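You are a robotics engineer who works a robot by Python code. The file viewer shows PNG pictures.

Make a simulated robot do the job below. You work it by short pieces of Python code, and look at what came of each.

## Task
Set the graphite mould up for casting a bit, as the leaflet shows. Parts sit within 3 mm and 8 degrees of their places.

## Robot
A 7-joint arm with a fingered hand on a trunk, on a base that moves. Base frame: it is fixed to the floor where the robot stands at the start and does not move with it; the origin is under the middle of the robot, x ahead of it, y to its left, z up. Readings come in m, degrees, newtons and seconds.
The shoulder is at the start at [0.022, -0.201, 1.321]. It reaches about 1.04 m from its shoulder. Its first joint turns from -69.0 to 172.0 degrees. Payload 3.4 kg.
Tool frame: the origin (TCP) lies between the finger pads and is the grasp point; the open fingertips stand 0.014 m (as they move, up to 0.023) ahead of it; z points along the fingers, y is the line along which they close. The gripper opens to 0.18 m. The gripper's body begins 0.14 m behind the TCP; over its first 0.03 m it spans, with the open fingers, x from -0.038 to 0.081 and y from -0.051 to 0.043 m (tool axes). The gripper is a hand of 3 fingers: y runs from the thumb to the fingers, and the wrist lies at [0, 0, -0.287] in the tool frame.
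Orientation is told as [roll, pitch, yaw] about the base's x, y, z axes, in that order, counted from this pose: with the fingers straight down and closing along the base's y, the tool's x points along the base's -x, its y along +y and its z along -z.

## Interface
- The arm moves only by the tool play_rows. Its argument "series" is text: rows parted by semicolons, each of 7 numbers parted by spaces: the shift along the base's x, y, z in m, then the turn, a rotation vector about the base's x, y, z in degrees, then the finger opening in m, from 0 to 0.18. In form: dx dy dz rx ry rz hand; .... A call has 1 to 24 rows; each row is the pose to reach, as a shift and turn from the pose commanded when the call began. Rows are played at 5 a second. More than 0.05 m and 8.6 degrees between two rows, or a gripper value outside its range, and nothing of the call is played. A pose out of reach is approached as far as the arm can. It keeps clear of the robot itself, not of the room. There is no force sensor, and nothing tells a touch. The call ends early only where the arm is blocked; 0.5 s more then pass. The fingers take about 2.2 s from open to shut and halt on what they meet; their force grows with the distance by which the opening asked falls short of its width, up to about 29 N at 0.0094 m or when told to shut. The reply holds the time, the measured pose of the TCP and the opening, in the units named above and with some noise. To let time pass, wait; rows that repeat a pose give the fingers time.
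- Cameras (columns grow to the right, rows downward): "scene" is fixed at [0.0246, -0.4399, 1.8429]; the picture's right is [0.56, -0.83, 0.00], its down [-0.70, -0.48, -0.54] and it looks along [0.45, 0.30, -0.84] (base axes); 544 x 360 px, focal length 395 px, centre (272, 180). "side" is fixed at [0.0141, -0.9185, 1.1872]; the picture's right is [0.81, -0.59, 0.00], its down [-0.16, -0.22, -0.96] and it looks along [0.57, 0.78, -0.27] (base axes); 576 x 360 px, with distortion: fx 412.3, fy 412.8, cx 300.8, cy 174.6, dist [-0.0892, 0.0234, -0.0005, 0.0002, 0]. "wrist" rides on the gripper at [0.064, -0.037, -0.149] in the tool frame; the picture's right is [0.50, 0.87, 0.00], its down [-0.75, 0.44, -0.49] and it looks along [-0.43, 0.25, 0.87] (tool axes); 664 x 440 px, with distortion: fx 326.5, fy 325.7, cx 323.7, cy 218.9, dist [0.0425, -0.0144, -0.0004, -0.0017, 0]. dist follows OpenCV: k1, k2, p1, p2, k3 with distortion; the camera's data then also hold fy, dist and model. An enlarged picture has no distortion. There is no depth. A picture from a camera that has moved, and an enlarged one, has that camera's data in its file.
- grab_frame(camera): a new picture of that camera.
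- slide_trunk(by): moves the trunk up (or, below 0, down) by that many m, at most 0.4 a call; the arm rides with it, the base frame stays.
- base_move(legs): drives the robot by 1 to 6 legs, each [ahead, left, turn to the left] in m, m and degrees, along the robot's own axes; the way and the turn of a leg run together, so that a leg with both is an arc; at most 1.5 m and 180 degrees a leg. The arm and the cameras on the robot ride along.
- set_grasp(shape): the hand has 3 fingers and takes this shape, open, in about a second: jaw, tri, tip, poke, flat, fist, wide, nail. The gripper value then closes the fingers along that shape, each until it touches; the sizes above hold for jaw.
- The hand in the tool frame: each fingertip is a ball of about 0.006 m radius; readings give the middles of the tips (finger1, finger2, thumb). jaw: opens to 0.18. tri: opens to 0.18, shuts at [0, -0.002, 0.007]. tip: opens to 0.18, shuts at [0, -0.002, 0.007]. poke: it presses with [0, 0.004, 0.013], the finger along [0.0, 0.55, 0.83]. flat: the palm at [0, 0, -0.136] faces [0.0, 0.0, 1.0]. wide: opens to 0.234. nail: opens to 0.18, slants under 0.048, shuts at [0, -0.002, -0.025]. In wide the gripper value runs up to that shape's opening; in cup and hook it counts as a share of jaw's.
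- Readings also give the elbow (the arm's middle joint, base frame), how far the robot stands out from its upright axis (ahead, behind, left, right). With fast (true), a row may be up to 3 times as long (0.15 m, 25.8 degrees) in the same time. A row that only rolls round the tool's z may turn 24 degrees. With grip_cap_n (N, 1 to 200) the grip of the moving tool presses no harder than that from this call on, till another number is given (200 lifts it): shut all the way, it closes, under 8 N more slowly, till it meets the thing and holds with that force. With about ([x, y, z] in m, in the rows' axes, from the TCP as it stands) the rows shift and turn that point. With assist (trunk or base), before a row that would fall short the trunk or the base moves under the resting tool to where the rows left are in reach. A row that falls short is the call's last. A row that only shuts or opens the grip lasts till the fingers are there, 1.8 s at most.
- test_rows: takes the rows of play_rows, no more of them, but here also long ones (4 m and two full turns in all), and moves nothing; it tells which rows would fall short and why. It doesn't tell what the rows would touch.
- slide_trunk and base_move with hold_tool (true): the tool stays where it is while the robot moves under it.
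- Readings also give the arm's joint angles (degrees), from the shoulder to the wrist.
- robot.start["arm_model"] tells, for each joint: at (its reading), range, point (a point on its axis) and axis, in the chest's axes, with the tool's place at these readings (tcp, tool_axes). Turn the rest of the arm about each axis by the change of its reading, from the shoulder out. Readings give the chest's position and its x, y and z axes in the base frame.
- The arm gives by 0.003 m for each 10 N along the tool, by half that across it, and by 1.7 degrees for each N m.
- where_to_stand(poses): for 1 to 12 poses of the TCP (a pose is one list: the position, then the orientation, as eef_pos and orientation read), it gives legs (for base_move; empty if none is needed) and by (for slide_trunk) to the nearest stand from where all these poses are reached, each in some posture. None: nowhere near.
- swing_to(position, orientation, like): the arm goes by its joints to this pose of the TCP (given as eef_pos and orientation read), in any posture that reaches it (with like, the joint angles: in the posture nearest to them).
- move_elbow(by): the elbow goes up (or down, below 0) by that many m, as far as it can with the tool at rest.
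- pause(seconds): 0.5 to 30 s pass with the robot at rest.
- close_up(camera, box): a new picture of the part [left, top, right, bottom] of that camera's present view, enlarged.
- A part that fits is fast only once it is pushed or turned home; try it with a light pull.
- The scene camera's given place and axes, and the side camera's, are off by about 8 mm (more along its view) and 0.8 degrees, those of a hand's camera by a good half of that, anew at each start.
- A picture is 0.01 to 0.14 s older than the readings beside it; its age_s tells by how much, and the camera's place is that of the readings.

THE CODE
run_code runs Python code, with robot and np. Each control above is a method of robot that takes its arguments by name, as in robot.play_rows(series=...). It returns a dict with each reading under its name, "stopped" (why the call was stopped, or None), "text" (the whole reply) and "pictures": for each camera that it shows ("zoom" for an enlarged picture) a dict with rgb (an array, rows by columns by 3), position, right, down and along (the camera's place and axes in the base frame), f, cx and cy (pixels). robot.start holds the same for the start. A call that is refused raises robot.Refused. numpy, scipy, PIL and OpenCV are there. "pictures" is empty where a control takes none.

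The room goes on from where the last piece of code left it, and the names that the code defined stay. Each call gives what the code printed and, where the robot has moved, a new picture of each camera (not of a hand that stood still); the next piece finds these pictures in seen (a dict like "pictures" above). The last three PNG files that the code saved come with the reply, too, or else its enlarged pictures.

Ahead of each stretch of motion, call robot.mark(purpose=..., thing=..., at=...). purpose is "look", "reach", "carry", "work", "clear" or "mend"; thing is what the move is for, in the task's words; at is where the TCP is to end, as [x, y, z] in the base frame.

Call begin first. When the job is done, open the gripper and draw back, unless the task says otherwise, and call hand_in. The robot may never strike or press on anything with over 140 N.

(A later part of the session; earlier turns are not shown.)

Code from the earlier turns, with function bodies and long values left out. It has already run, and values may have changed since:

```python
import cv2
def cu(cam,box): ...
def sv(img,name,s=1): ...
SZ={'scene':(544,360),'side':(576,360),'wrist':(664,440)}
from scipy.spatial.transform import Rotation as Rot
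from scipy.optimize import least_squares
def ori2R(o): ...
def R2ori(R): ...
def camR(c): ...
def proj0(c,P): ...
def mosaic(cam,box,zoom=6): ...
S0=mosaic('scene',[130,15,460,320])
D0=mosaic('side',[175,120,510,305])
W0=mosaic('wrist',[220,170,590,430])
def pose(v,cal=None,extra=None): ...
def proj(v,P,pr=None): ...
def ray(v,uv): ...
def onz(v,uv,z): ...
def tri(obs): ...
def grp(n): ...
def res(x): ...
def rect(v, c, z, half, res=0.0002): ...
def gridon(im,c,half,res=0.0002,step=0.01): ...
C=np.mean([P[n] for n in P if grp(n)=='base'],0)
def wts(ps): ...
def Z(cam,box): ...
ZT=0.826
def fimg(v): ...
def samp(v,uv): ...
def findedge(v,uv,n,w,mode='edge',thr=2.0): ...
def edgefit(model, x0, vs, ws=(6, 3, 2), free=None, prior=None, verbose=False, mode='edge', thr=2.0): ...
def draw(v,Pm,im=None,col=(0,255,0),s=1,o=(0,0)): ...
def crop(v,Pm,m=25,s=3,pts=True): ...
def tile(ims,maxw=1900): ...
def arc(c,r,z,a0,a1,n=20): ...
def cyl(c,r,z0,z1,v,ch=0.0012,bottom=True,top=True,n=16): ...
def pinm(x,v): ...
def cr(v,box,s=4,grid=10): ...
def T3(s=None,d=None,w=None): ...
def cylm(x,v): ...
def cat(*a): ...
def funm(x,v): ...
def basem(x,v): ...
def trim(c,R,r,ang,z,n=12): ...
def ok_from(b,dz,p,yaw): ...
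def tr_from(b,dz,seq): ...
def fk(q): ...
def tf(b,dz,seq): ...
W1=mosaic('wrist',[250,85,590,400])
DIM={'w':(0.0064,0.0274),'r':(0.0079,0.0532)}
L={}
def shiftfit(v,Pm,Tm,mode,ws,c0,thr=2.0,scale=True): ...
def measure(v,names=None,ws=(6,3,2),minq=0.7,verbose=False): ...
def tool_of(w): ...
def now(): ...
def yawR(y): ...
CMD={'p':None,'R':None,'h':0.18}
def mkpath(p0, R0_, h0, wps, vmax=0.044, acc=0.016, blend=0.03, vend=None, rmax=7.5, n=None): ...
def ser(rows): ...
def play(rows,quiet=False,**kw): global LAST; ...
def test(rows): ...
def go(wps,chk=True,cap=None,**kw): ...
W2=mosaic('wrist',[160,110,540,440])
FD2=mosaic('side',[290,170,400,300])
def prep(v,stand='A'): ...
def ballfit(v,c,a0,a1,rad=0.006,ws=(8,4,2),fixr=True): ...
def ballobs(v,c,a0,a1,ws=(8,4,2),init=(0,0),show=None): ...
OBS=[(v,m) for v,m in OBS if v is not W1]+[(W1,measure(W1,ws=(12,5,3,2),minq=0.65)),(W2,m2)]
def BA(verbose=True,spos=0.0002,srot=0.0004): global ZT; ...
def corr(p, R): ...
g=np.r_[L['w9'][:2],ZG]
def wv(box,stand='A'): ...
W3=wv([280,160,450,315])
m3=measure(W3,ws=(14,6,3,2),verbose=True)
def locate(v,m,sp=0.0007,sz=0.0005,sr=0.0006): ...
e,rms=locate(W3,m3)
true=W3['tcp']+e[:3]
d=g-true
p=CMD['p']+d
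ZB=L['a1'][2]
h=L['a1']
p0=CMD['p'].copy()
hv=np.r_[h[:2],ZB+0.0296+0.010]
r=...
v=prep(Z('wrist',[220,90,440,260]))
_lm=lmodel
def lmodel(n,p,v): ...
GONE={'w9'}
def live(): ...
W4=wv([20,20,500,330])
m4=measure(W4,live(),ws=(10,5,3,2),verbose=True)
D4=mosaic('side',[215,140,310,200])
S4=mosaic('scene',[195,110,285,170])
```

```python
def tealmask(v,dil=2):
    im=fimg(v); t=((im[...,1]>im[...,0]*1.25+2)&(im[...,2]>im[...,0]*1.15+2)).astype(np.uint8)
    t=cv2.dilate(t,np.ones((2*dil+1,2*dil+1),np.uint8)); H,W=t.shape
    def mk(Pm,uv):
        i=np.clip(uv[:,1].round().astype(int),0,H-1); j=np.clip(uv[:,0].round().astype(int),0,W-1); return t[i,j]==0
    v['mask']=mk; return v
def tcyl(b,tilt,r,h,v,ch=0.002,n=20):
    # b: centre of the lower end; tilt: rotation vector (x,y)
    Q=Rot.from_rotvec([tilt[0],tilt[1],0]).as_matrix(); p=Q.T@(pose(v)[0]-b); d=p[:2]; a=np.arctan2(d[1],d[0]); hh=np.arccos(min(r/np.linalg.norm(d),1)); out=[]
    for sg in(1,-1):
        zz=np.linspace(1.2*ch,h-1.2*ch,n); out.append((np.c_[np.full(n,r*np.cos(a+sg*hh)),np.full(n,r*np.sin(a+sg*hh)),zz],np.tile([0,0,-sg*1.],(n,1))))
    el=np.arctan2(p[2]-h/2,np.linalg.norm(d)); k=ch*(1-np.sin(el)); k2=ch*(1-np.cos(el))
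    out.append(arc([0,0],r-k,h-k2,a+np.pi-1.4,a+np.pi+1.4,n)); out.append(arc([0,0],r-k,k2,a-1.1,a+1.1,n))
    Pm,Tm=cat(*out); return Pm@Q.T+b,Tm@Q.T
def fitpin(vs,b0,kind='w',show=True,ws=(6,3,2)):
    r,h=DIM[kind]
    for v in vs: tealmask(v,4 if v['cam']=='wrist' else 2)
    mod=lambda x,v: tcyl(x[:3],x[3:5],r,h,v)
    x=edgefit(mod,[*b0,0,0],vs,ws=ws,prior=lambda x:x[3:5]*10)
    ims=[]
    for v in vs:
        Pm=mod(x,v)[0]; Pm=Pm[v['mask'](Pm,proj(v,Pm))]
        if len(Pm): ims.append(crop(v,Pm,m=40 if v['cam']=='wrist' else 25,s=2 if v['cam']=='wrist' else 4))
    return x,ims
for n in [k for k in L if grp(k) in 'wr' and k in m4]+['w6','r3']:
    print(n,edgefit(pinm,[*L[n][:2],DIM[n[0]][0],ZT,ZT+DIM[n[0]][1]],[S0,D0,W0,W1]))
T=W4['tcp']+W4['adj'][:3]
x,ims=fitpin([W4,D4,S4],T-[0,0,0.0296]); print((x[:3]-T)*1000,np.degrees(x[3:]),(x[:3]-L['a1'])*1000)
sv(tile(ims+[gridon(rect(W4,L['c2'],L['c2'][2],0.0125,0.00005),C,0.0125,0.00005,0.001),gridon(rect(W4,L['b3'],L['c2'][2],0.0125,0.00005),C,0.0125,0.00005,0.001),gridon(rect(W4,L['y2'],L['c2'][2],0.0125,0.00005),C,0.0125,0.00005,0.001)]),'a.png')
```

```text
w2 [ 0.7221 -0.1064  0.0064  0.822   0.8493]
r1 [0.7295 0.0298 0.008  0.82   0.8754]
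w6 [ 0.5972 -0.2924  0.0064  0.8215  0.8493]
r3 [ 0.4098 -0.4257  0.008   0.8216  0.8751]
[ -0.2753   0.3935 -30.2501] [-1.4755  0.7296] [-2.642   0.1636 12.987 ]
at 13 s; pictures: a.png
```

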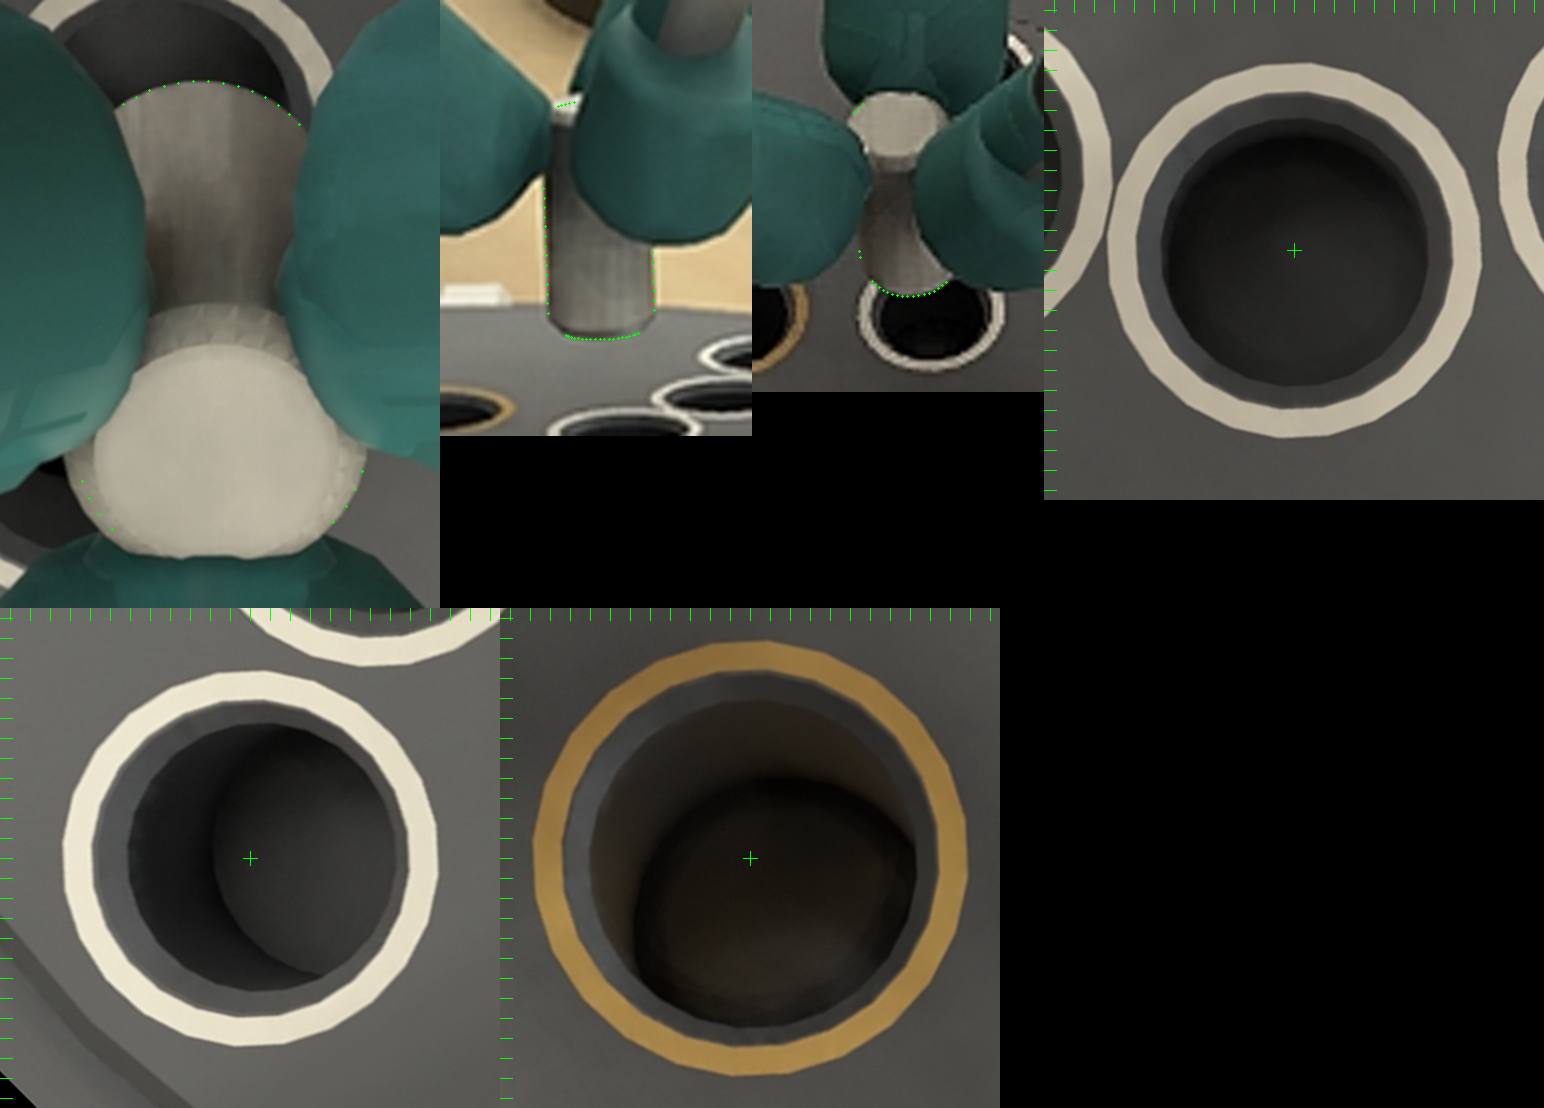

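```python
DIM={'w':(0.00645,0.0275),'r':(0.008,0.0535)}
ZB=L['a1'][2]
d=L['a1']+[0,0,0.002]-x[:3]
p=CMD['p']+d
r=go([(p+[0,0,0.004],CMD['R'],0),(p,CMD['R'],0)],vmax=0.008,acc=0.005,blend=0.003)
def boxat(cam,Pt,half,w=None):
    c=dict(robot.start['pictures'][cam]) if cam!='wrist' else dict(w or robot.grab_frame(camera='wrist')['pictures']['wrist']); c['cam']=cam
    p,R=pose(c); q=(np.atleast_2d(Pt)-p)@R.T; K=np.array([[c['f'],0,c['cx']],[0,c.get('fy',c['f']),c['cy']],[0,0,1]])
    uv=cv2.projectPoints(q,np.zeros(3),np.zeros(3),K,np.array(c.get('dist',np.zeros(5))))[0].reshape(-1,2)
    W,H=SZ[cam]; a=uv.min(0)-half; b=uv.max(0)+half
    return [max(0,a[0]),max(0,a[1]),min(W,b[0]),min(H,b[1])]
def one(cam,Pt):
    b=boxat(cam,Pt,0); W,H=SZ[cam]; cx,cy=(b[0]+b[2])/2,(b[1]+b[3])/2
    return mosaic(cam,[cx-W/12,cy-H/12,cx+W/12-1e-3,cy+H/12-1e-3])
def lookpin(hole,kind='w',off=0.030,names=None,show=True):
    W=wv([230,25,510,235]); m=measure(W,names or [n for n in L if grp(n)=='base' and n not in FILLED],ws=(10,5,3,2))
    e,rms=locate(W,m); T=W['tcp']+e[:3]; b0=T-[0,0,off]
    D=one('side',b0); S=one('scene',b0)
    x,ims=fitpin([W,D,S],b0,kind)
    print('lm',len(m),'adj',(e[:3]*1000).round(2),'rms %.2f'%rms,'end-tcp',((x[:3]-T)*1000).round(2),'tilt',np.degrees(x[3:]).round(1),'end-hole',((x[:3]-L[hole])*1000).round(2))
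    if show: sv(tile(ims),'a.png')
    return x,W,m
FILLED=set()
x,W5,m5=lookpin('a1')
```

```text
t 13.7 rows 3 tcp [0.5807 0.0521 0.9048] ori [ 0.02 -0.05 -0.25] err mm [-1.   1.3  2.6] w 0.0109 q [66.2, 20.6, -86.3, 117.4, 67.4, -96.0, 5.2] chest z 1.3203
lm 8 adj [-0.17 -0.44  0.36] rms 0.32 end-tcp [ -0.26   0.24 -30.12] tilt [-1.6  1.6] end-hole [-0.38 -0.58  1.74]
at 14 s; pictures: scene, wrist, side, a.png
```

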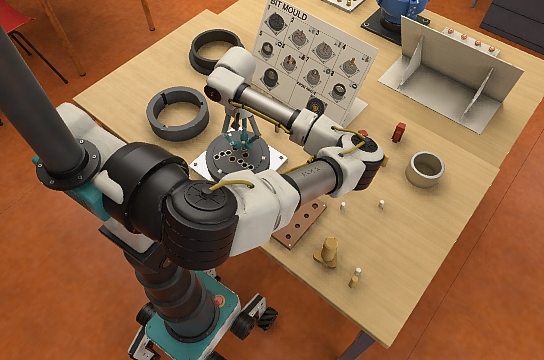

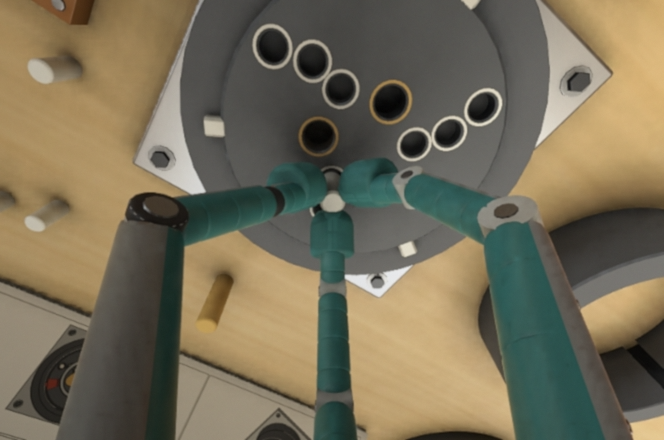

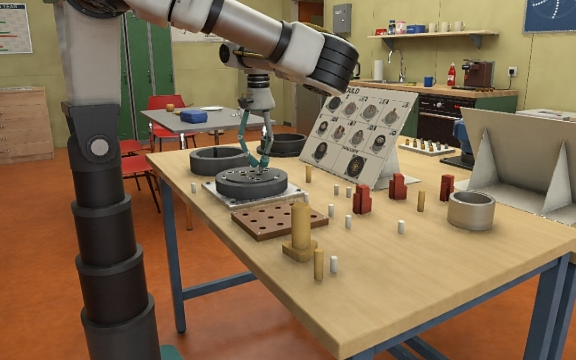

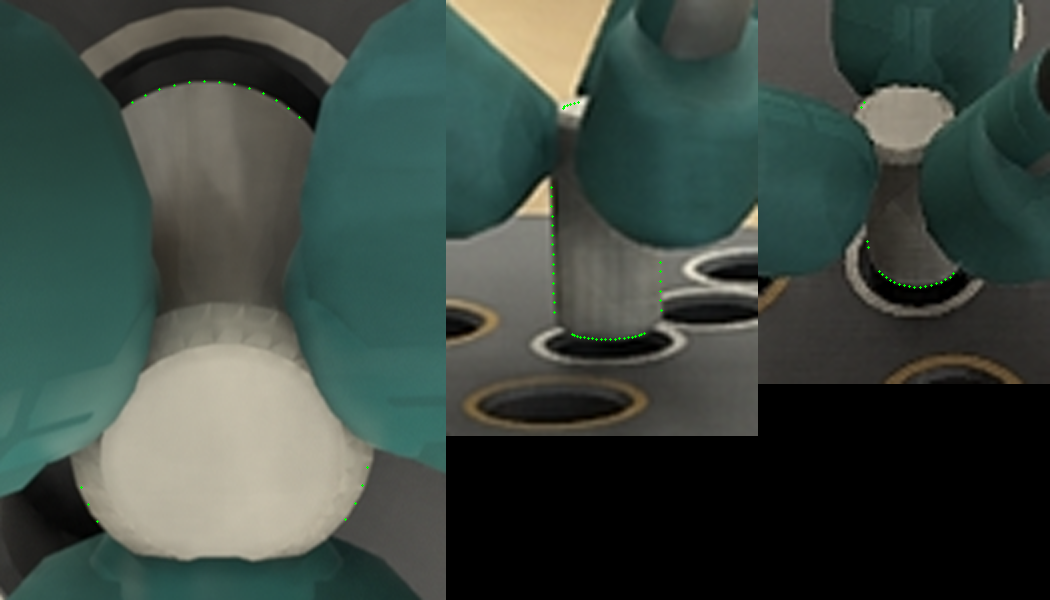

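```python
def insert(x,hole,depth=0.0105,tilt_fix=True):
    ax=Rot.from_rotvec([x[3],x[4],0]).as_matrix()[:,2]
    d=L[hole]-x[:3]; p0=CMD['p'].copy()
    pa=p0+d+[0,0,0.001 if d[2]<-0.0025 else -d[2]-0.001]
    pb=p0+d-[0,0,depth]-np.r_[ax[:2],0]*0.015
    return go([(pa,CMD['R'],0),(pb,CMD['R'],0)],vmax=0.005,acc=0.004,blend=0.002,chk=False)
r=insert(x,'a1')
x,W,m=lookpin('a1')
```

```text
t 14.8 rows 4 tcp [0.5817 0.0529 0.8936] ori [-0.08 -0.05 -0.3 ] err mm [0.  1.9 3.6] w 0.0113 q [65.4, 20.5, -87.2, 116.5, 66.1, -95.1, 4.8] chest z 1.3203
lm 8 adj [-1.01 -0.2  -0.51] rms 0.41 end-tcp [ -0.37  -0.53 -28.14] tilt [-1.4 -0.1] end-hole [-0.31 -0.33 -8.33]
at 15 s; pictures: scene, wrist, side, a.png
```

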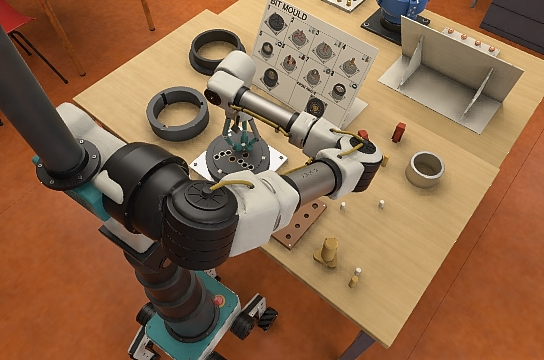

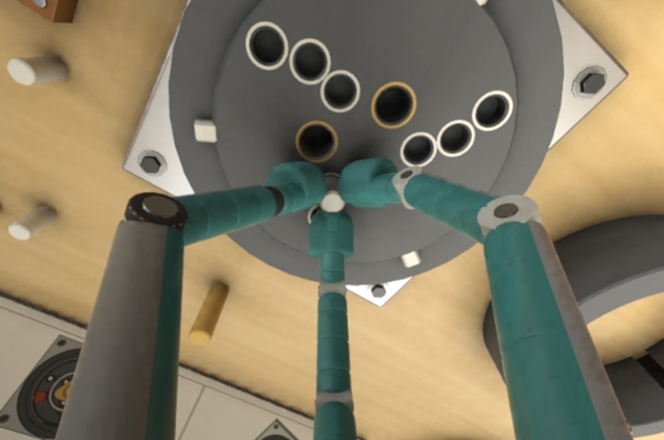

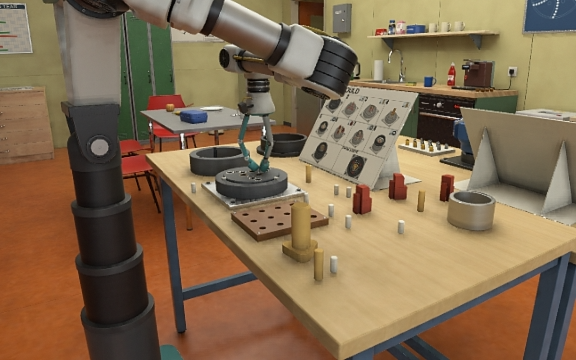

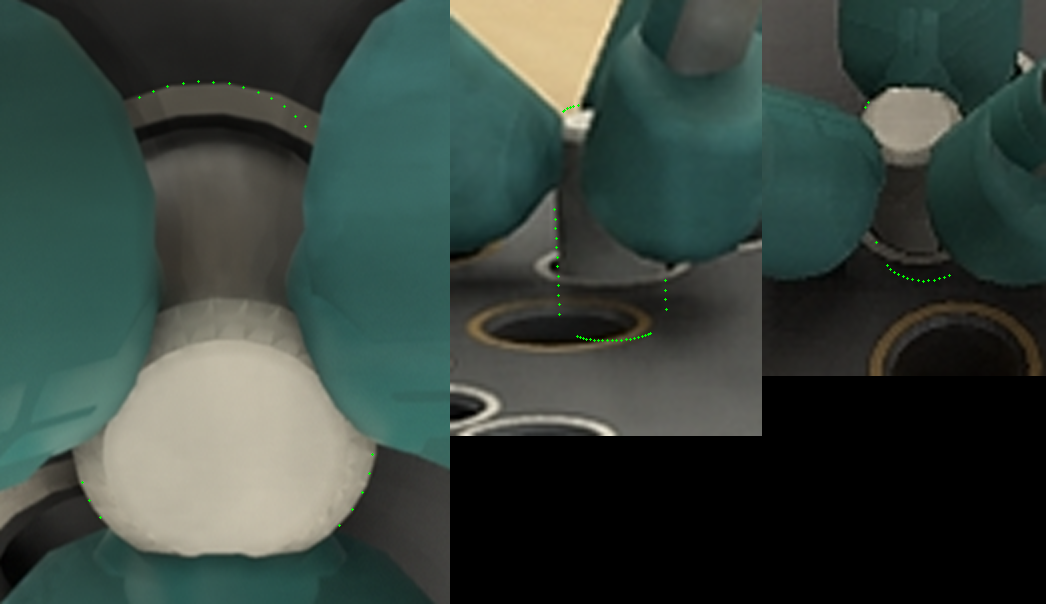

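```python
# finger geometry from the side picture
def onplane(v,uv,p0,nrm):
    p,d=ray(v,uv); d=d[0]; return p+d*((p0-p)@nrm)/(d@nrm)
T2=W2['tcp']+W2['adj'][:3]; rad=W2['Rt']@np.array([0.866,0.5,0]); nrm=np.cross(rad,[0,0,1.]); nrm*=np.sign(nrm@(pose(FD2)[0]-T2))
for uv in [(398/2,783/2),(321/2,434/2)]:
    q=onplane(FD2,uv,T2+nrm*0.007,nrm)-T2; print(q@rad,q[2])
ERR=W['tcp']+W['adj'][:3]-CMD['p']; print(ERR*1000)
FILLED.add('a1')
ZG=ZT+0.0275-0.0055+0.007
def release(w=0.022,thing='white plug'):
    robot.mark(purpose='clear',thing=thing,at=list(map(float,CMD['p']+ERR)))
    play([(CMD['p'],CMD['R'],w)],quiet=True)
def approach(n,yaw,vias,zg,thing,hov=0.016,w=0.03,up=0.045):
    g=np.r_[L[n][:2],zg]; robot.mark(purpose='reach',thing=thing,at=list(map(float,g)))
    p0=CMD['p'].copy(); hv=g+[0,0,hov]-ERR
    return go([(p0+[0,0,0.022],CMD['R'],CMD['h']),(p0+[0,0,up],None)]+[(v,None) for v in vias]+[(hv+[0,0,0.06],yawR(yaw),w),(hv,yawR(yaw),w)],blend=0.035,vend=0.012)
release()
r=approach('w8',-18,[(0.605,-0.2,0.97),(0.54,-0.39,0.975)],ZG,'second white plug')
D=one('side',L['a1']); xx=edgefit(lambda x,v: cyl(x[:2],0.00645,ZB+0.002,x[2],v,ch=0.002,bottom=False),[*L['a1'][:2],ZB+0.016],[D,one('scene',L['a1'])]); print('a1',(xx-L['a1'])*1000)
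sv(D,'a.png',2)
```

```text
0.050845961387677524 0.02290642901532869
0.06274564883392962 0.0721991296644855
[-0.9894  1.6875  3.1392]
t 20.7 rows 20 tcp [ 0.4453 -0.4212  0.8662] ori [  0.22   0.06 -17.93] err mm [-2.5  2.   2.7] w 0.0304 q [55.2, 95.7, -91.8, 137.9, 62.8, -63.6, -23.3] chest z 1.3257
a1 [-0.1839  0.0482 14.0405]
at 21 s; pictures: scene, wrist, side, a.png
```

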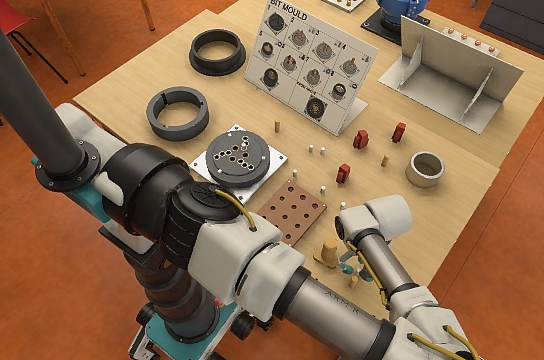

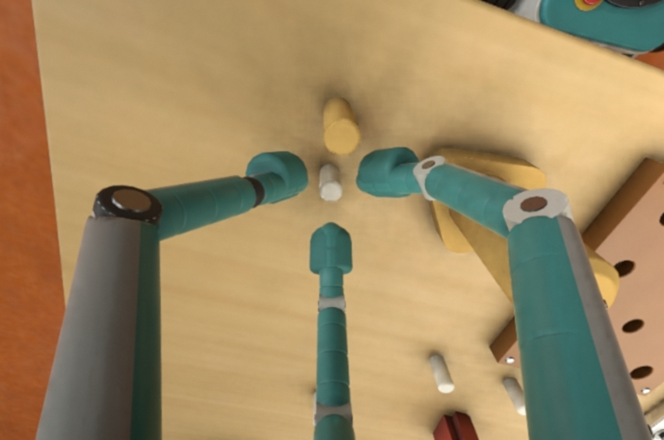

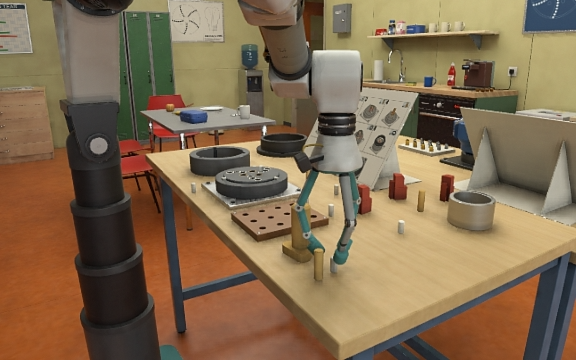

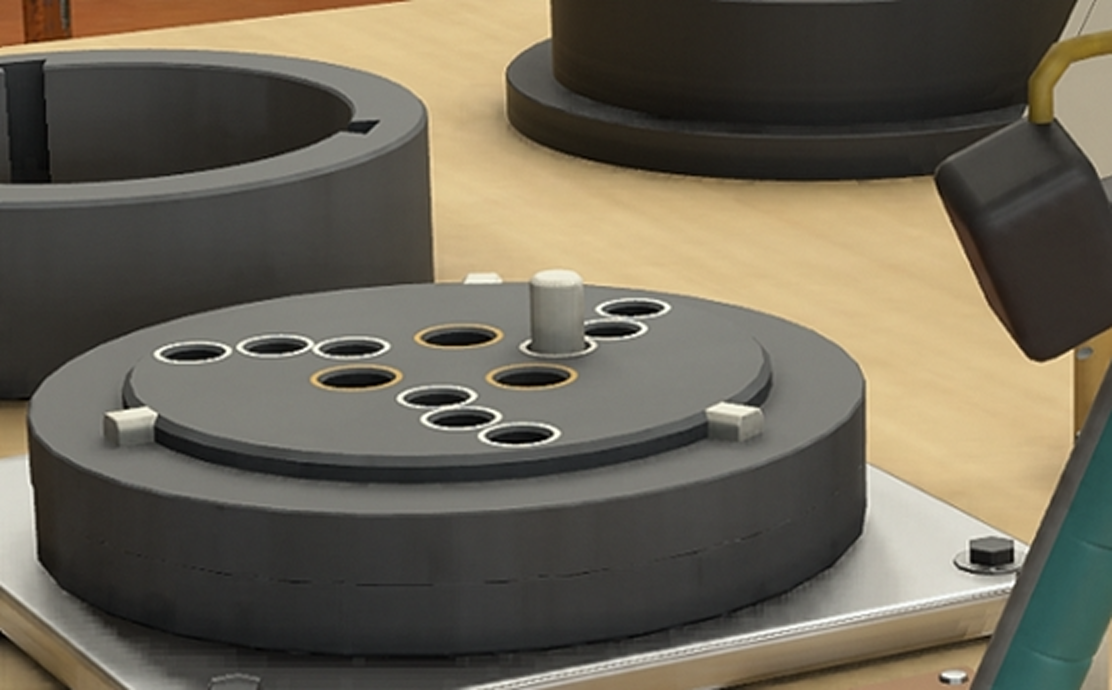

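```python
def grasp(n,zg,cap=10,wrange=(0.008,0.014),w1=0.024):
    global ERR
    W=tealmask(wv([260,100,400,230])); m=measure(W,[k for k in live() if grp(k) in 'wr'],ws=(16,8,3,2),minq=0.45)
    assert n in m,'not seen'
    e,rms=locate(W,m); T=W['tcp']+e[:3]; g=np.r_[L[n][:2],zg]; d=g-T
    print('seen',list(m),'adj',(e[:3]*1000).round(2),'move',(d*1000).round(1))
    assert np.abs(d[:2]).max()<0.006
    ERR=T-CMD['p']; p=CMD['p']+d
    rows=mkpath(CMD['p'],CMD['R'],CMD['h'],[(p+[0,0,0.004],CMD['R'],None),(p,CMD['R'],w1)],vmax=0.01,acc=0.007,blend=0.003)
    r=play(rows+[(p,CMD['R'],0.0)],grip_cap_n=cap); GONE.add(n)
    assert wrange[0]<r['width']<wrange[1],'width'
    return r
def carry(hole,yaw,vias,thing,off=0.0295,hov=0.005,up=0.055,down=0.045):
    h=L[hole]; p0=CMD['p'].copy()
    robot.mark(purpose='carry',thing=thing,at=[float(h[0]),float(h[1]),float(ZB+off-0.011)])
    hv=np.r_[h[:2],ZB+off+hov]-ERRM
    return go([(p0+[0,0,up*0.6],CMD['R'],0),(p0+[0,0,up],None)]+[(v,None) for v in vias]+[(hv+[0,0,down+0.012],yawR(yaw)),(hv,yawR(yaw),0)],blend=0.035,vend=0.012)
ERRM=np.array([-0.001,0.0012,0.003])
grasp('w8',ZG)
r=carry('a2',-12,[(0.54,-0.39,0.975),(0.61,-0.2,0.975)],'second white plug into its hole',up=0.075)
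x,W,m=lookpin('a2',off=0.0295)
v=Z('side',[220,140,300,200]); sv(v,'b.png',2)
```

```text
seen ['w8', 'r3'] adj [ 1.38 -0.42 -1.14] move [  0.1   0.1 -14.4]
t 22.9 rows 4 tcp [ 0.4473 -0.4212  0.8517] ori [  0.26  -0.03 -17.99] err mm [-0.6  2.   2.5] w 0.0105 q [53.9, 94.5, -92.9, 136.6, 60.9, -62.0, -22.6] chest z 1.3257
t 27.9 rows 21 tcp [0.5989 0.0596 0.9081] ori [  0.08  -0.07 -11.83] err mm [-0.6  2.5  3.3] w 0.0102 q [68.3, 19.5, -87.3, 114.1, 68.8, -94.1, 15.3] chest z 1.3216
lm 6 adj [-1.31 -0.77 -0.35] rms 0.37 end-tcp [  0.65   0.4  -31.61] tilt [ 0.7 -0.3] end-hole [-0.31  0.89  2.88]
at 28 s; pictures: scene, wrist, side, a.png, b.png
```

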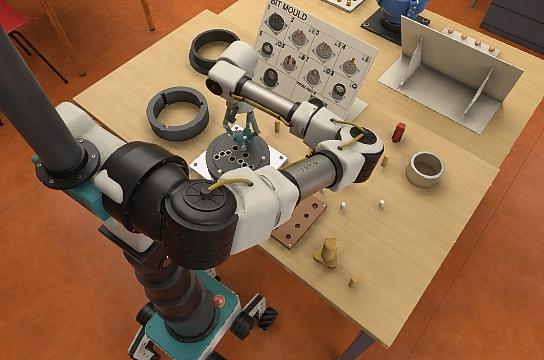

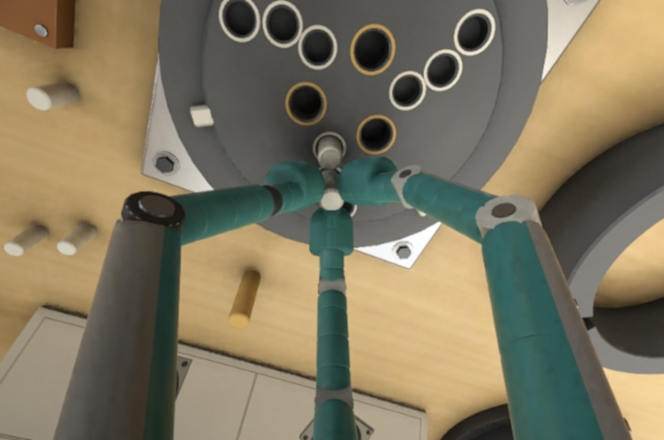

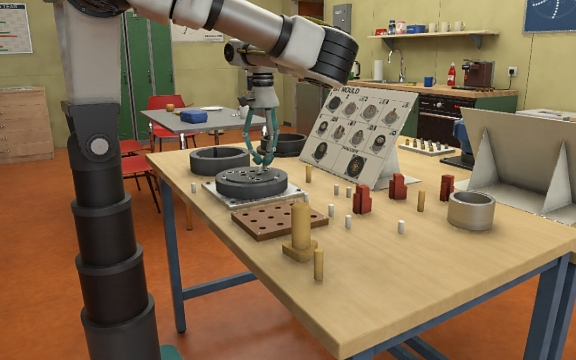

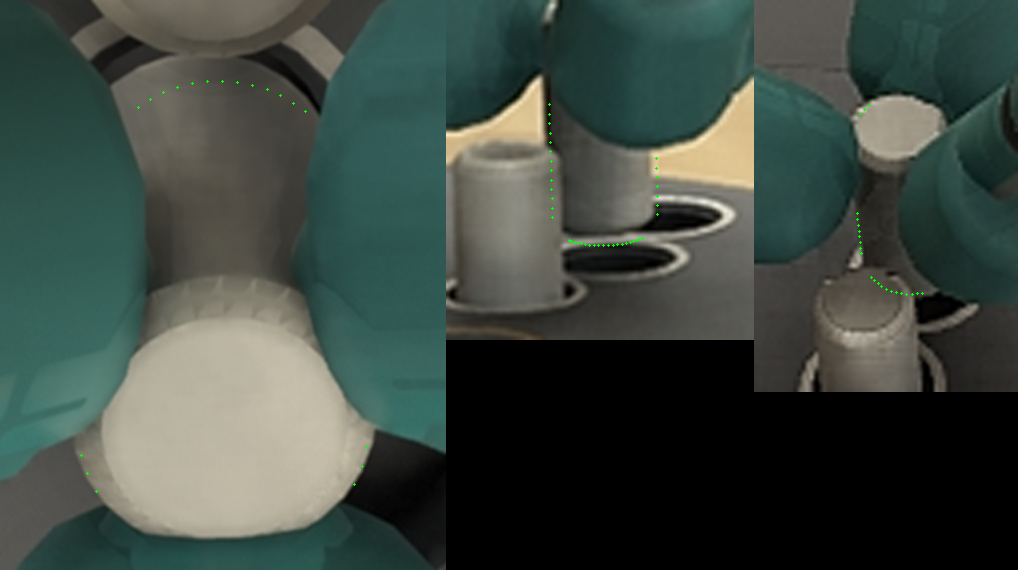

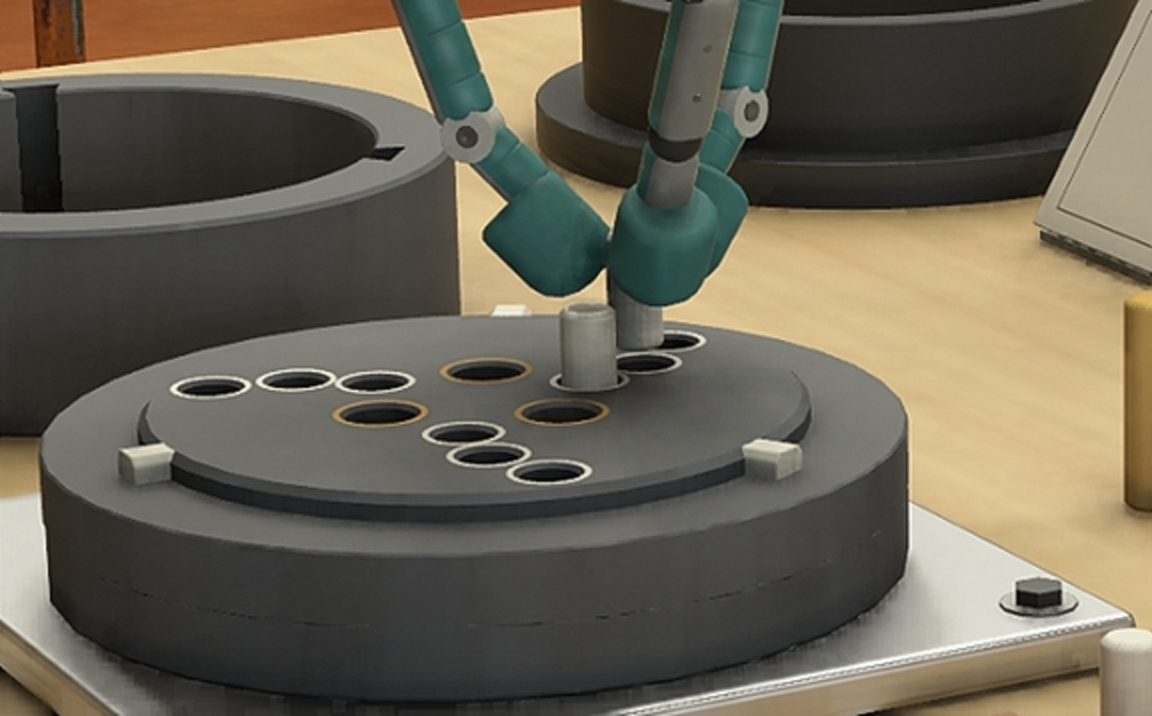

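```python
PROT={'w':0.014,'r':0.038}
def occmask(v,dil):
    tealmask(v,dil); tm=v['mask']; H,W=v['rgb'].shape[:2]; occ=np.zeros((H,W),np.uint8); cp=pose(v)[0]; T=v.get('T')
    for n in FILLED:
        k='r' if n[0]=='y' else 'w'
        if T is not None and np.linalg.norm(L[n][:2]-cp[:2])>np.linalg.norm(T[:2]-cp[:2]): continue
        pts=np.vstack([arc(L[n],DIM[k][0]+0.0003,z,0,6.28,24)[0] for z in (ZB,ZB+PROT[k])])
        cv2.fillConvexPoly(occ,cv2.convexHull(proj(v,pts).round().astype(np.int32)),1)
    occ=cv2.dilate(occ,np.ones((3,3),np.uint8))
    def mk(Pm,uv):
        i=np.clip(uv[:,1].round().astype(int),0,H-1); j=np.clip(uv[:,0].round().astype(int),0,W-1); return tm(Pm,uv)&(occ[i,j]==0)
    v['mask']=mk
RT={'w':0.0051,'r':0.0066}
def pmod(kind):
    r,h=DIM[kind]
    def mod(x,v):
        a=tcyl(x[:3],x[3:5],r,h,v)
        if v['cam']!='wrist': return a
        Q=Rot.from_rotvec([x[3],x[4],0]).as_matrix(); q,t=arc([0,0],RT[kind],h,0,6.2,40)
        return cat(a,(q@Q.T+x[:3],t@Q.T))
    return mod
def fitpin2(W,others,T,off,kind):
    r,h=DIM[kind]; mod=pmod(kind)
    for v in [W]+others: v['T']=T; occmask(v,4 if v['cam']=='wrist' else 2)
    def prior(x):
        ax=Rot.from_rotvec([x[3],x[4],0]).as_matrix()[:,2]; gp=x[:3]+ax*(off-0.007)
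        return np.r_[(gp[:2]-T[:2])/0.0006,(x[2]-(T[2]-off))/0.0007,x[3:5]/0.1]
    x=edgefit(mod,[*(T-[0,0,off]),0,0],[W],ws=(10,6,3,2),prior=prior,thr=1.0)
    x=edgefit(mod,x,[W]+others,ws=(2,1.5),prior=prior,thr=1.0)
    ims=[]
    for v in [W]+others:
        Pa=mod(x,v)[0]; Pm=Pa[v['mask'](Pa,proj(v,Pa))]
        if len(Pm)>2: ims.append(crop(v,Pm,m=40 if v['cam']=='wrist' else 25,s=2 if v['cam']=='wrist' else 4))
    return x,ims
def lookpin(hole,kind='w',off=0.0290,show=True,box=(215,0,510,235)):
    global ERRM,ERR
    W=wv(list(box)); m=measure(W,[n for n in L if grp(n)=='base' and n not in FILLED],ws=(14,6,3,2))
    assert len(m)>=1
    e,rms=locate(W,m); T=W['tcp']+e[:3]; b0=T-[0,0,off]
    x,ims=fitpin2(W,[one('side',b0),one('scene',b0)],T,off,kind); ERRM=ERR=T-CMD['p']
    print('lm',len(m),'adj',(e[:3]*1000).round(2),'rms %.2f'%rms,'end-tcp',((x[:3]-T)*1000).round(2),'tilt',np.degrees(x[3:]).round(1),'end-hole',((x[:3]-L[hole])*1000).round(2),'ERR',(ERR*1000).round(1))
    if show: sv(tile(ims),'a.png')
    return x,W,m
x,W,m=lookpin('a2')
```

```text
lm 9 adj [-1.31 -0.76 -0.33] rms 0.46 end-tcp [ -2.71  -1.77 -25.42] tilt [-1.4 -0.3] end-hole [-3.67 -1.28  9.1 ] ERR [-2.   1.7  3. ]
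at 28 s; pictures: a.png
```

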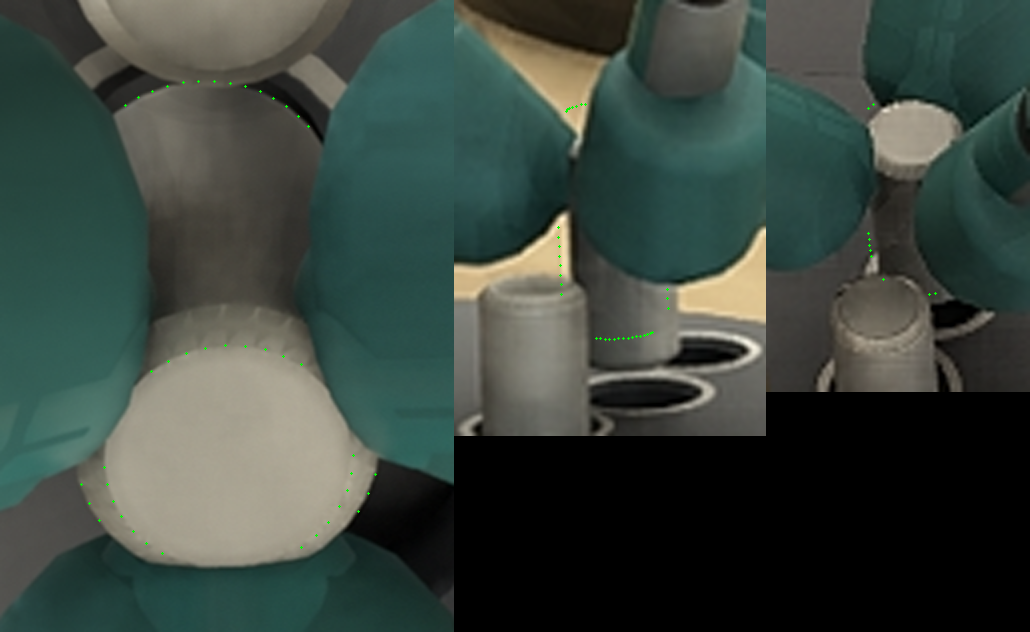

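```python
def edgefit(model,x0,vs,ws=(6,3,2),free=None,prior=None,verbose=False,mode='edge',thr=2.0):
    x=np.array(x0,float); free=np.arange(len(x)) if free is None else np.array(free)
    for w in ws:
        T=[]
        for v in vs:
            Pm,Tm=model(x,v); uv=proj(v,Pm); tg=proj(v,Pm+1e-4*Tm)-uv; tg/=np.linalg.norm(tg,axis=1)[:,None]+1e-12
            n=np.c_[tg[:,1],-tg[:,0]]
            e,ok=findedge(v,uv,n,w*v.get('ws',1),mode,thr)
            if 'mask' in v: ok&=v['mask'](Pm,uv)
            T.append((e,n,ok,pose(v)))
        cs=max(0.7,w/4)
        def f(y):
            xx=x.copy(); xx[free]=y; r=[]
            for v,(e,n,ok,pr) in zip(vs,T):
                q=(((proj(v,model(xx,v)[0],pr)-e)*n).sum(1)/v.get('ws',1))[ok]
                r.append(np.sign(q)*0.7*np.sqrt(np.log1p((q/cs)**2)))
            if prior is not None: r.append(prior(xx))
            r.append((y-x[free])*5)
            return np.concatenate(r)
        s=least_squares(f,x[free],x_scale='jac',max_nfev=40); x[free]=s.x
    if verbose: print('n',len(s.fun),'med',np.median(abs(s.fun)))
    return x
ims=[]
for n,k in (('w9','w'),('r3','r')):
    r_,h_=DIM[k]
    md=lambda x,v: cat(tcyl(np.r_[x[:2],ZT],[0,0],x[2],h_,v,ch=x[3]),arc(x[:2],x[4],ZT+h_,0,6.2,60))
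    W3.pop('mask',None)
    xx=edgefit(md,[*L[n][:2],r_,0.002,r_-0.0015],[W3],ws=(4,3,2),thr=0.7); print(xx*1000); ims.append(crop(W3,md(xx,W3)[0],s=3))
sv(tile(ims),'b.png')
```

```text
[ 425.8615 -484.7894    6.47      1.428     5.2545]
[ 409.8603 -425.6627    7.9693    1.8481    6.7802]
at 28 s; pictures: b.png
```

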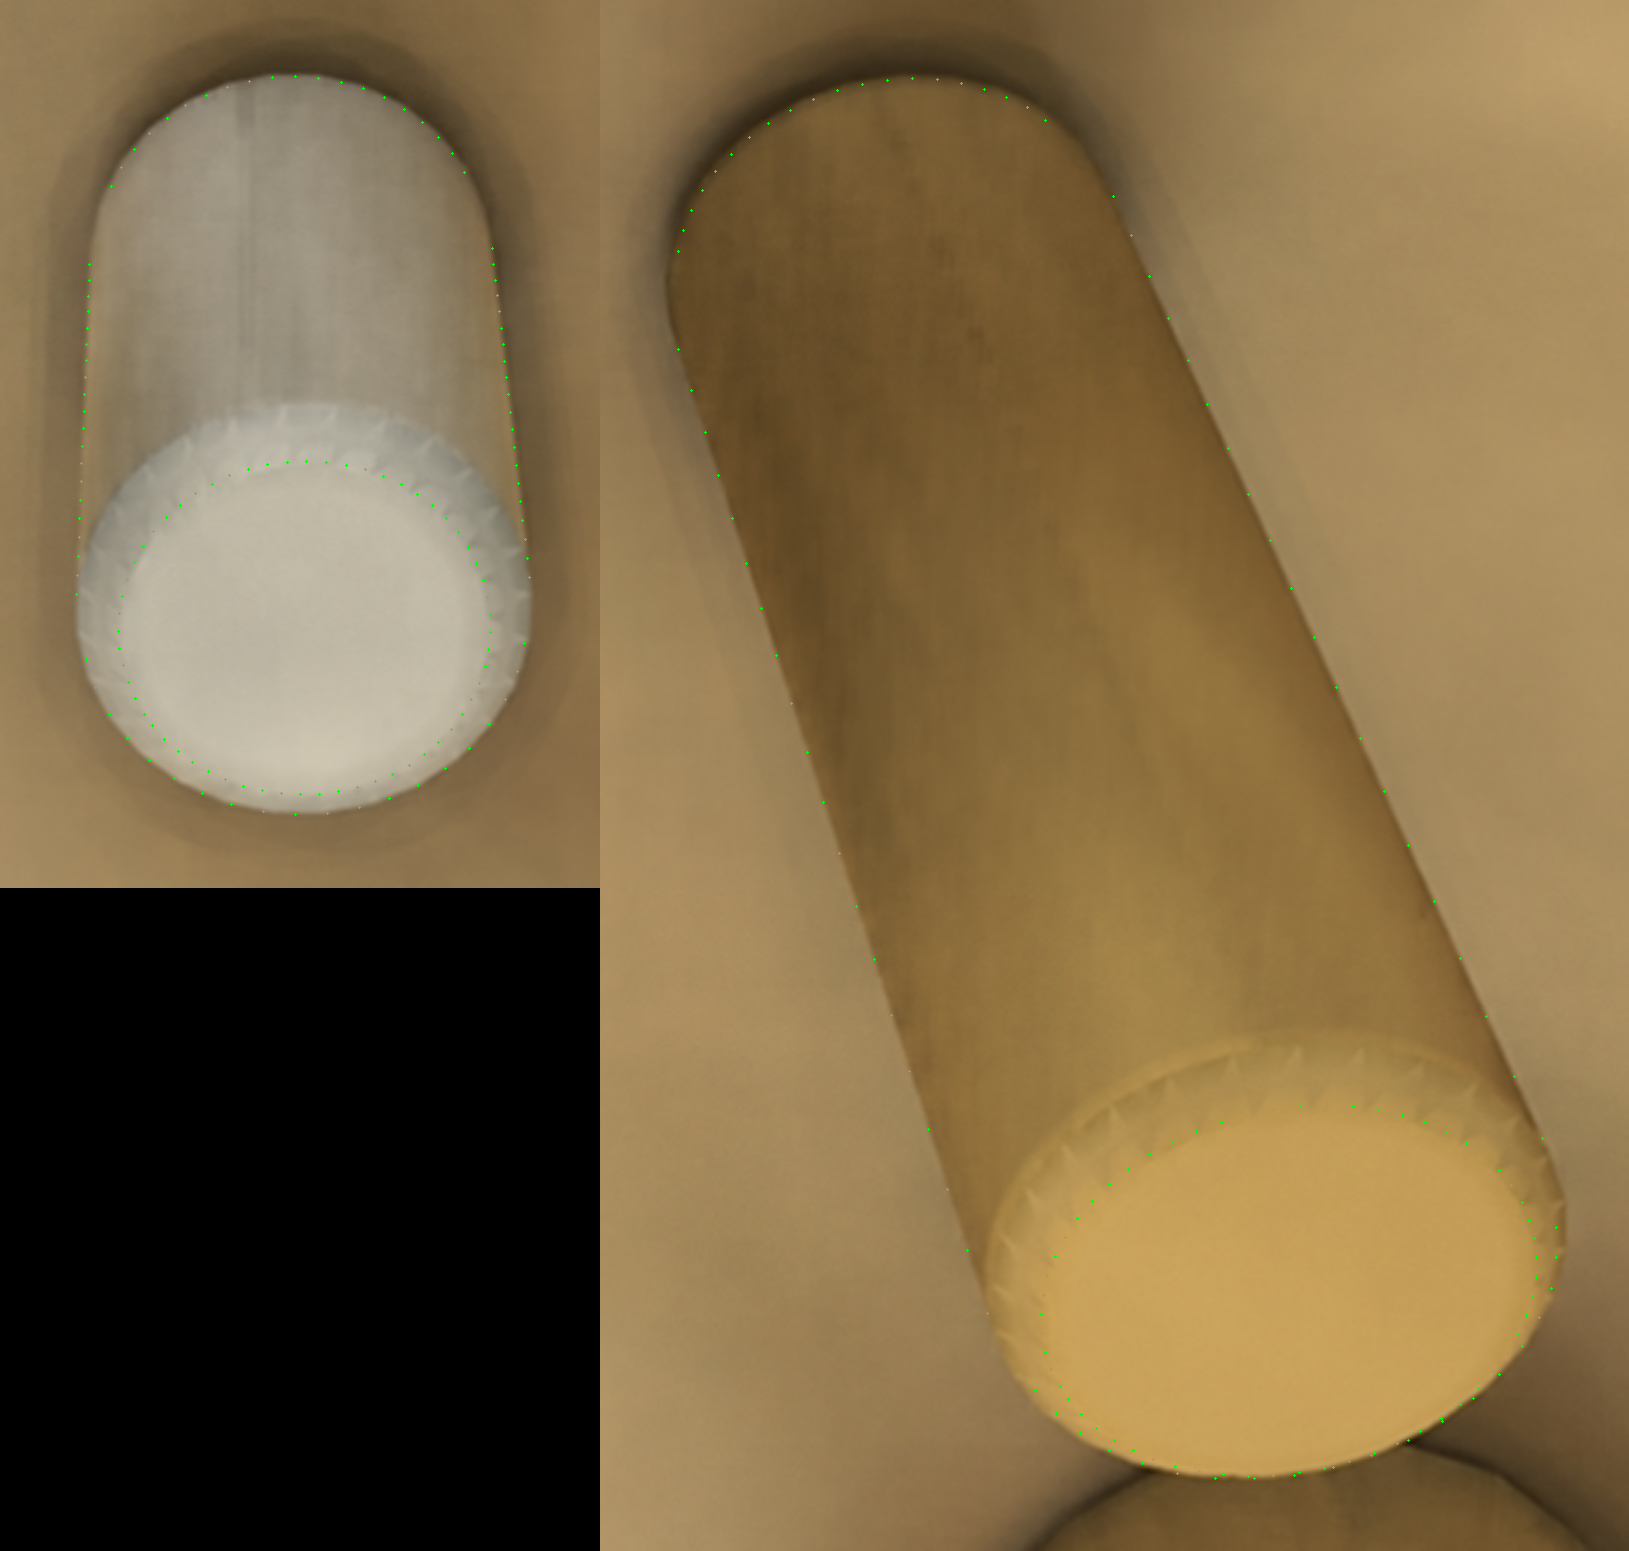

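```python
RT={'w':0.00525,'r':0.00675}; DIM={'w':(0.0065,0.0275),'r':(0.008,0.0535)}
def pmod(kind):
    r,h=DIM[kind]
    def mod(x,v):
        a=tcyl(x[:3],x[3:5],r,h,v,ch=0.0015)
        if v['cam']!='wrist': return a
        Q=Rot.from_rotvec([x[3],x[4],0]).as_matrix(); q,t=arc([0,0],RT[kind],h,0,6.2,40)
        return cat(a,(q@Q.T+x[:3],t@Q.T))
    return mod
def fitpin2(W,others,T,off,kind):
    r,h=DIM[kind]; mod=pmod(kind)
    for v in [W]+others: v['T']=T; occmask(v,4 if v['cam']=='wrist' else 2)
    def prior(x):
        ax=Rot.from_rotvec([x[3],x[4],0]).as_matrix()[:,2]; gp=x[:3]+ax*(off-0.007)
        return np.r_[(gp[:2]-T[:2])/0.0005,(x[2]-(T[2]-off))/0.0004,x[3:5]/0.1]
    x=edgefit(mod,[*(T-[0,0,off]),0,0],[W],ws=(10,6,3),prior=prior,thr=1.0,free=[0,1,3,4])
    x=edgefit(mod,x,[W]+others,ws=(2,1.5),prior=prior,thr=1.0)
    ims=[]
    for v in [W]+others:
        Pa=mod(x,v)[0]; Pm=Pa[v['mask'](Pa,proj(v,Pa))]
        if len(Pm)>2: ims.append(crop(v,Pm,m=40 if v['cam']=='wrist' else 25,s=2 if v['cam']=='wrist' else 4))
    return x,ims
x,W,m=lookpin('a2',off=0.0295)
```

```text
lm 9 adj [-1.31 -0.76 -0.33] rms 0.46 end-tcp [ -0.91  -1.08 -29.99] tilt [-1.6  0.3] end-hole [-1.87 -0.59  4.53] ERR [-2.   1.7  3. ]
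at 28 s; pictures: a.png
```

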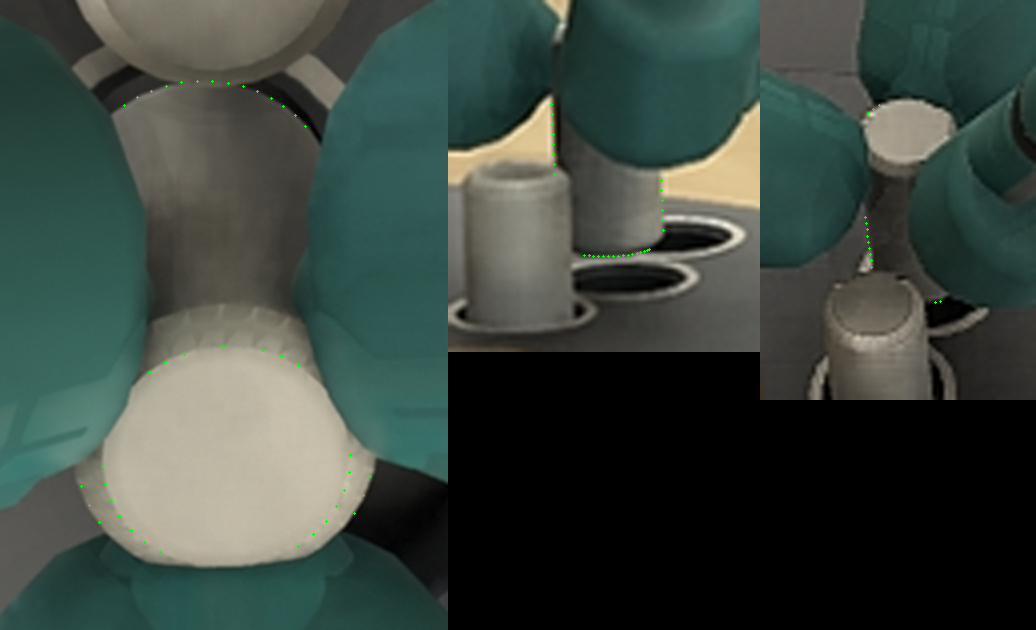

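```python
def insert(x,hole,depth=0.0105):
    ax=Rot.from_rotvec([x[3],x[4],0]).as_matrix()[:,2]
    d=L[hole]-x[:3]; p0=CMD['p'].copy()
    pa=p0+d+[0,0,min(0.0018,-d[2]-0.0005)]
    pb=p0+d-[0,0,depth]-np.r_[ax[:2],0]*0.012
    return go([(pa,CMD['R'],0),(pb,CMD['R'],0)],vmax=0.005,acc=0.004,blend=0.001,chk=False)
def checkin(x,W0_,hole,kind='w'):
    # has the pin stayed put in the hand, and how deep is it?
    global ERR
    W=wv([215,0,510,235]); m=measure(W,[n for n in L if grp(n)=='base' and n not in FILLED and n!=hole],ws=(14,6,3,2))
    e,rms=locate(W,m) if m else (np.zeros(6),0); T=W['tcp']+e[:3]; T0=W0_['tcp']+W0_['adj'][:3]; r_,h_=DIM[kind]
    top0=x[:3]+Rot.from_rotvec([x[3],x[4],0]).as_matrix()[:,2]*h_-T0
    tealmask(W,4); md=lambda y,v: arc(T[:2]+y[:2],RT[kind],T[2]+y[2],0,6.2,60)
    y=edgefit(md,top0,[W],ws=(10,5,3,2),free=[0,1],thr=1.0); ERR=T-CMD['p']
    depth=ZB-(T[2]+top0[2]-h_)
    print('top moved in hand',((y-top0)*1000).round(2),'depth %.1f'%(depth*1000),'top-hole',((T+y-L[hole])[:2]*1000).round(2))
    sv(tile([crop(W,md(y,W)[0],m=220,s=1),cr(one('side',L[hole]),[180,80,380,260],3,0)]),'b.png')
    return np.abs(y-top0).max()<0.0012 and depth>0.008
r=insert(x,'a2'); print(checkin(x,W,'a2'))
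```

```text
t 29.6 rows 5 tcp [0.6008 0.0589 0.8929] ori [  0.16  -0.01 -11.79] err mm [-0.6  1.6  3.2] w 0.0103 q [67.2, 19.3, -88.3, 112.8, 67.3, -92.9, 14.5] chest z 1.3216
top moved in hand [0.2  0.08 0.  ] depth 10.3 top-hole [0.7  0.31]
True
at 30 s; pictures: scene, wrist, side, b.png
```

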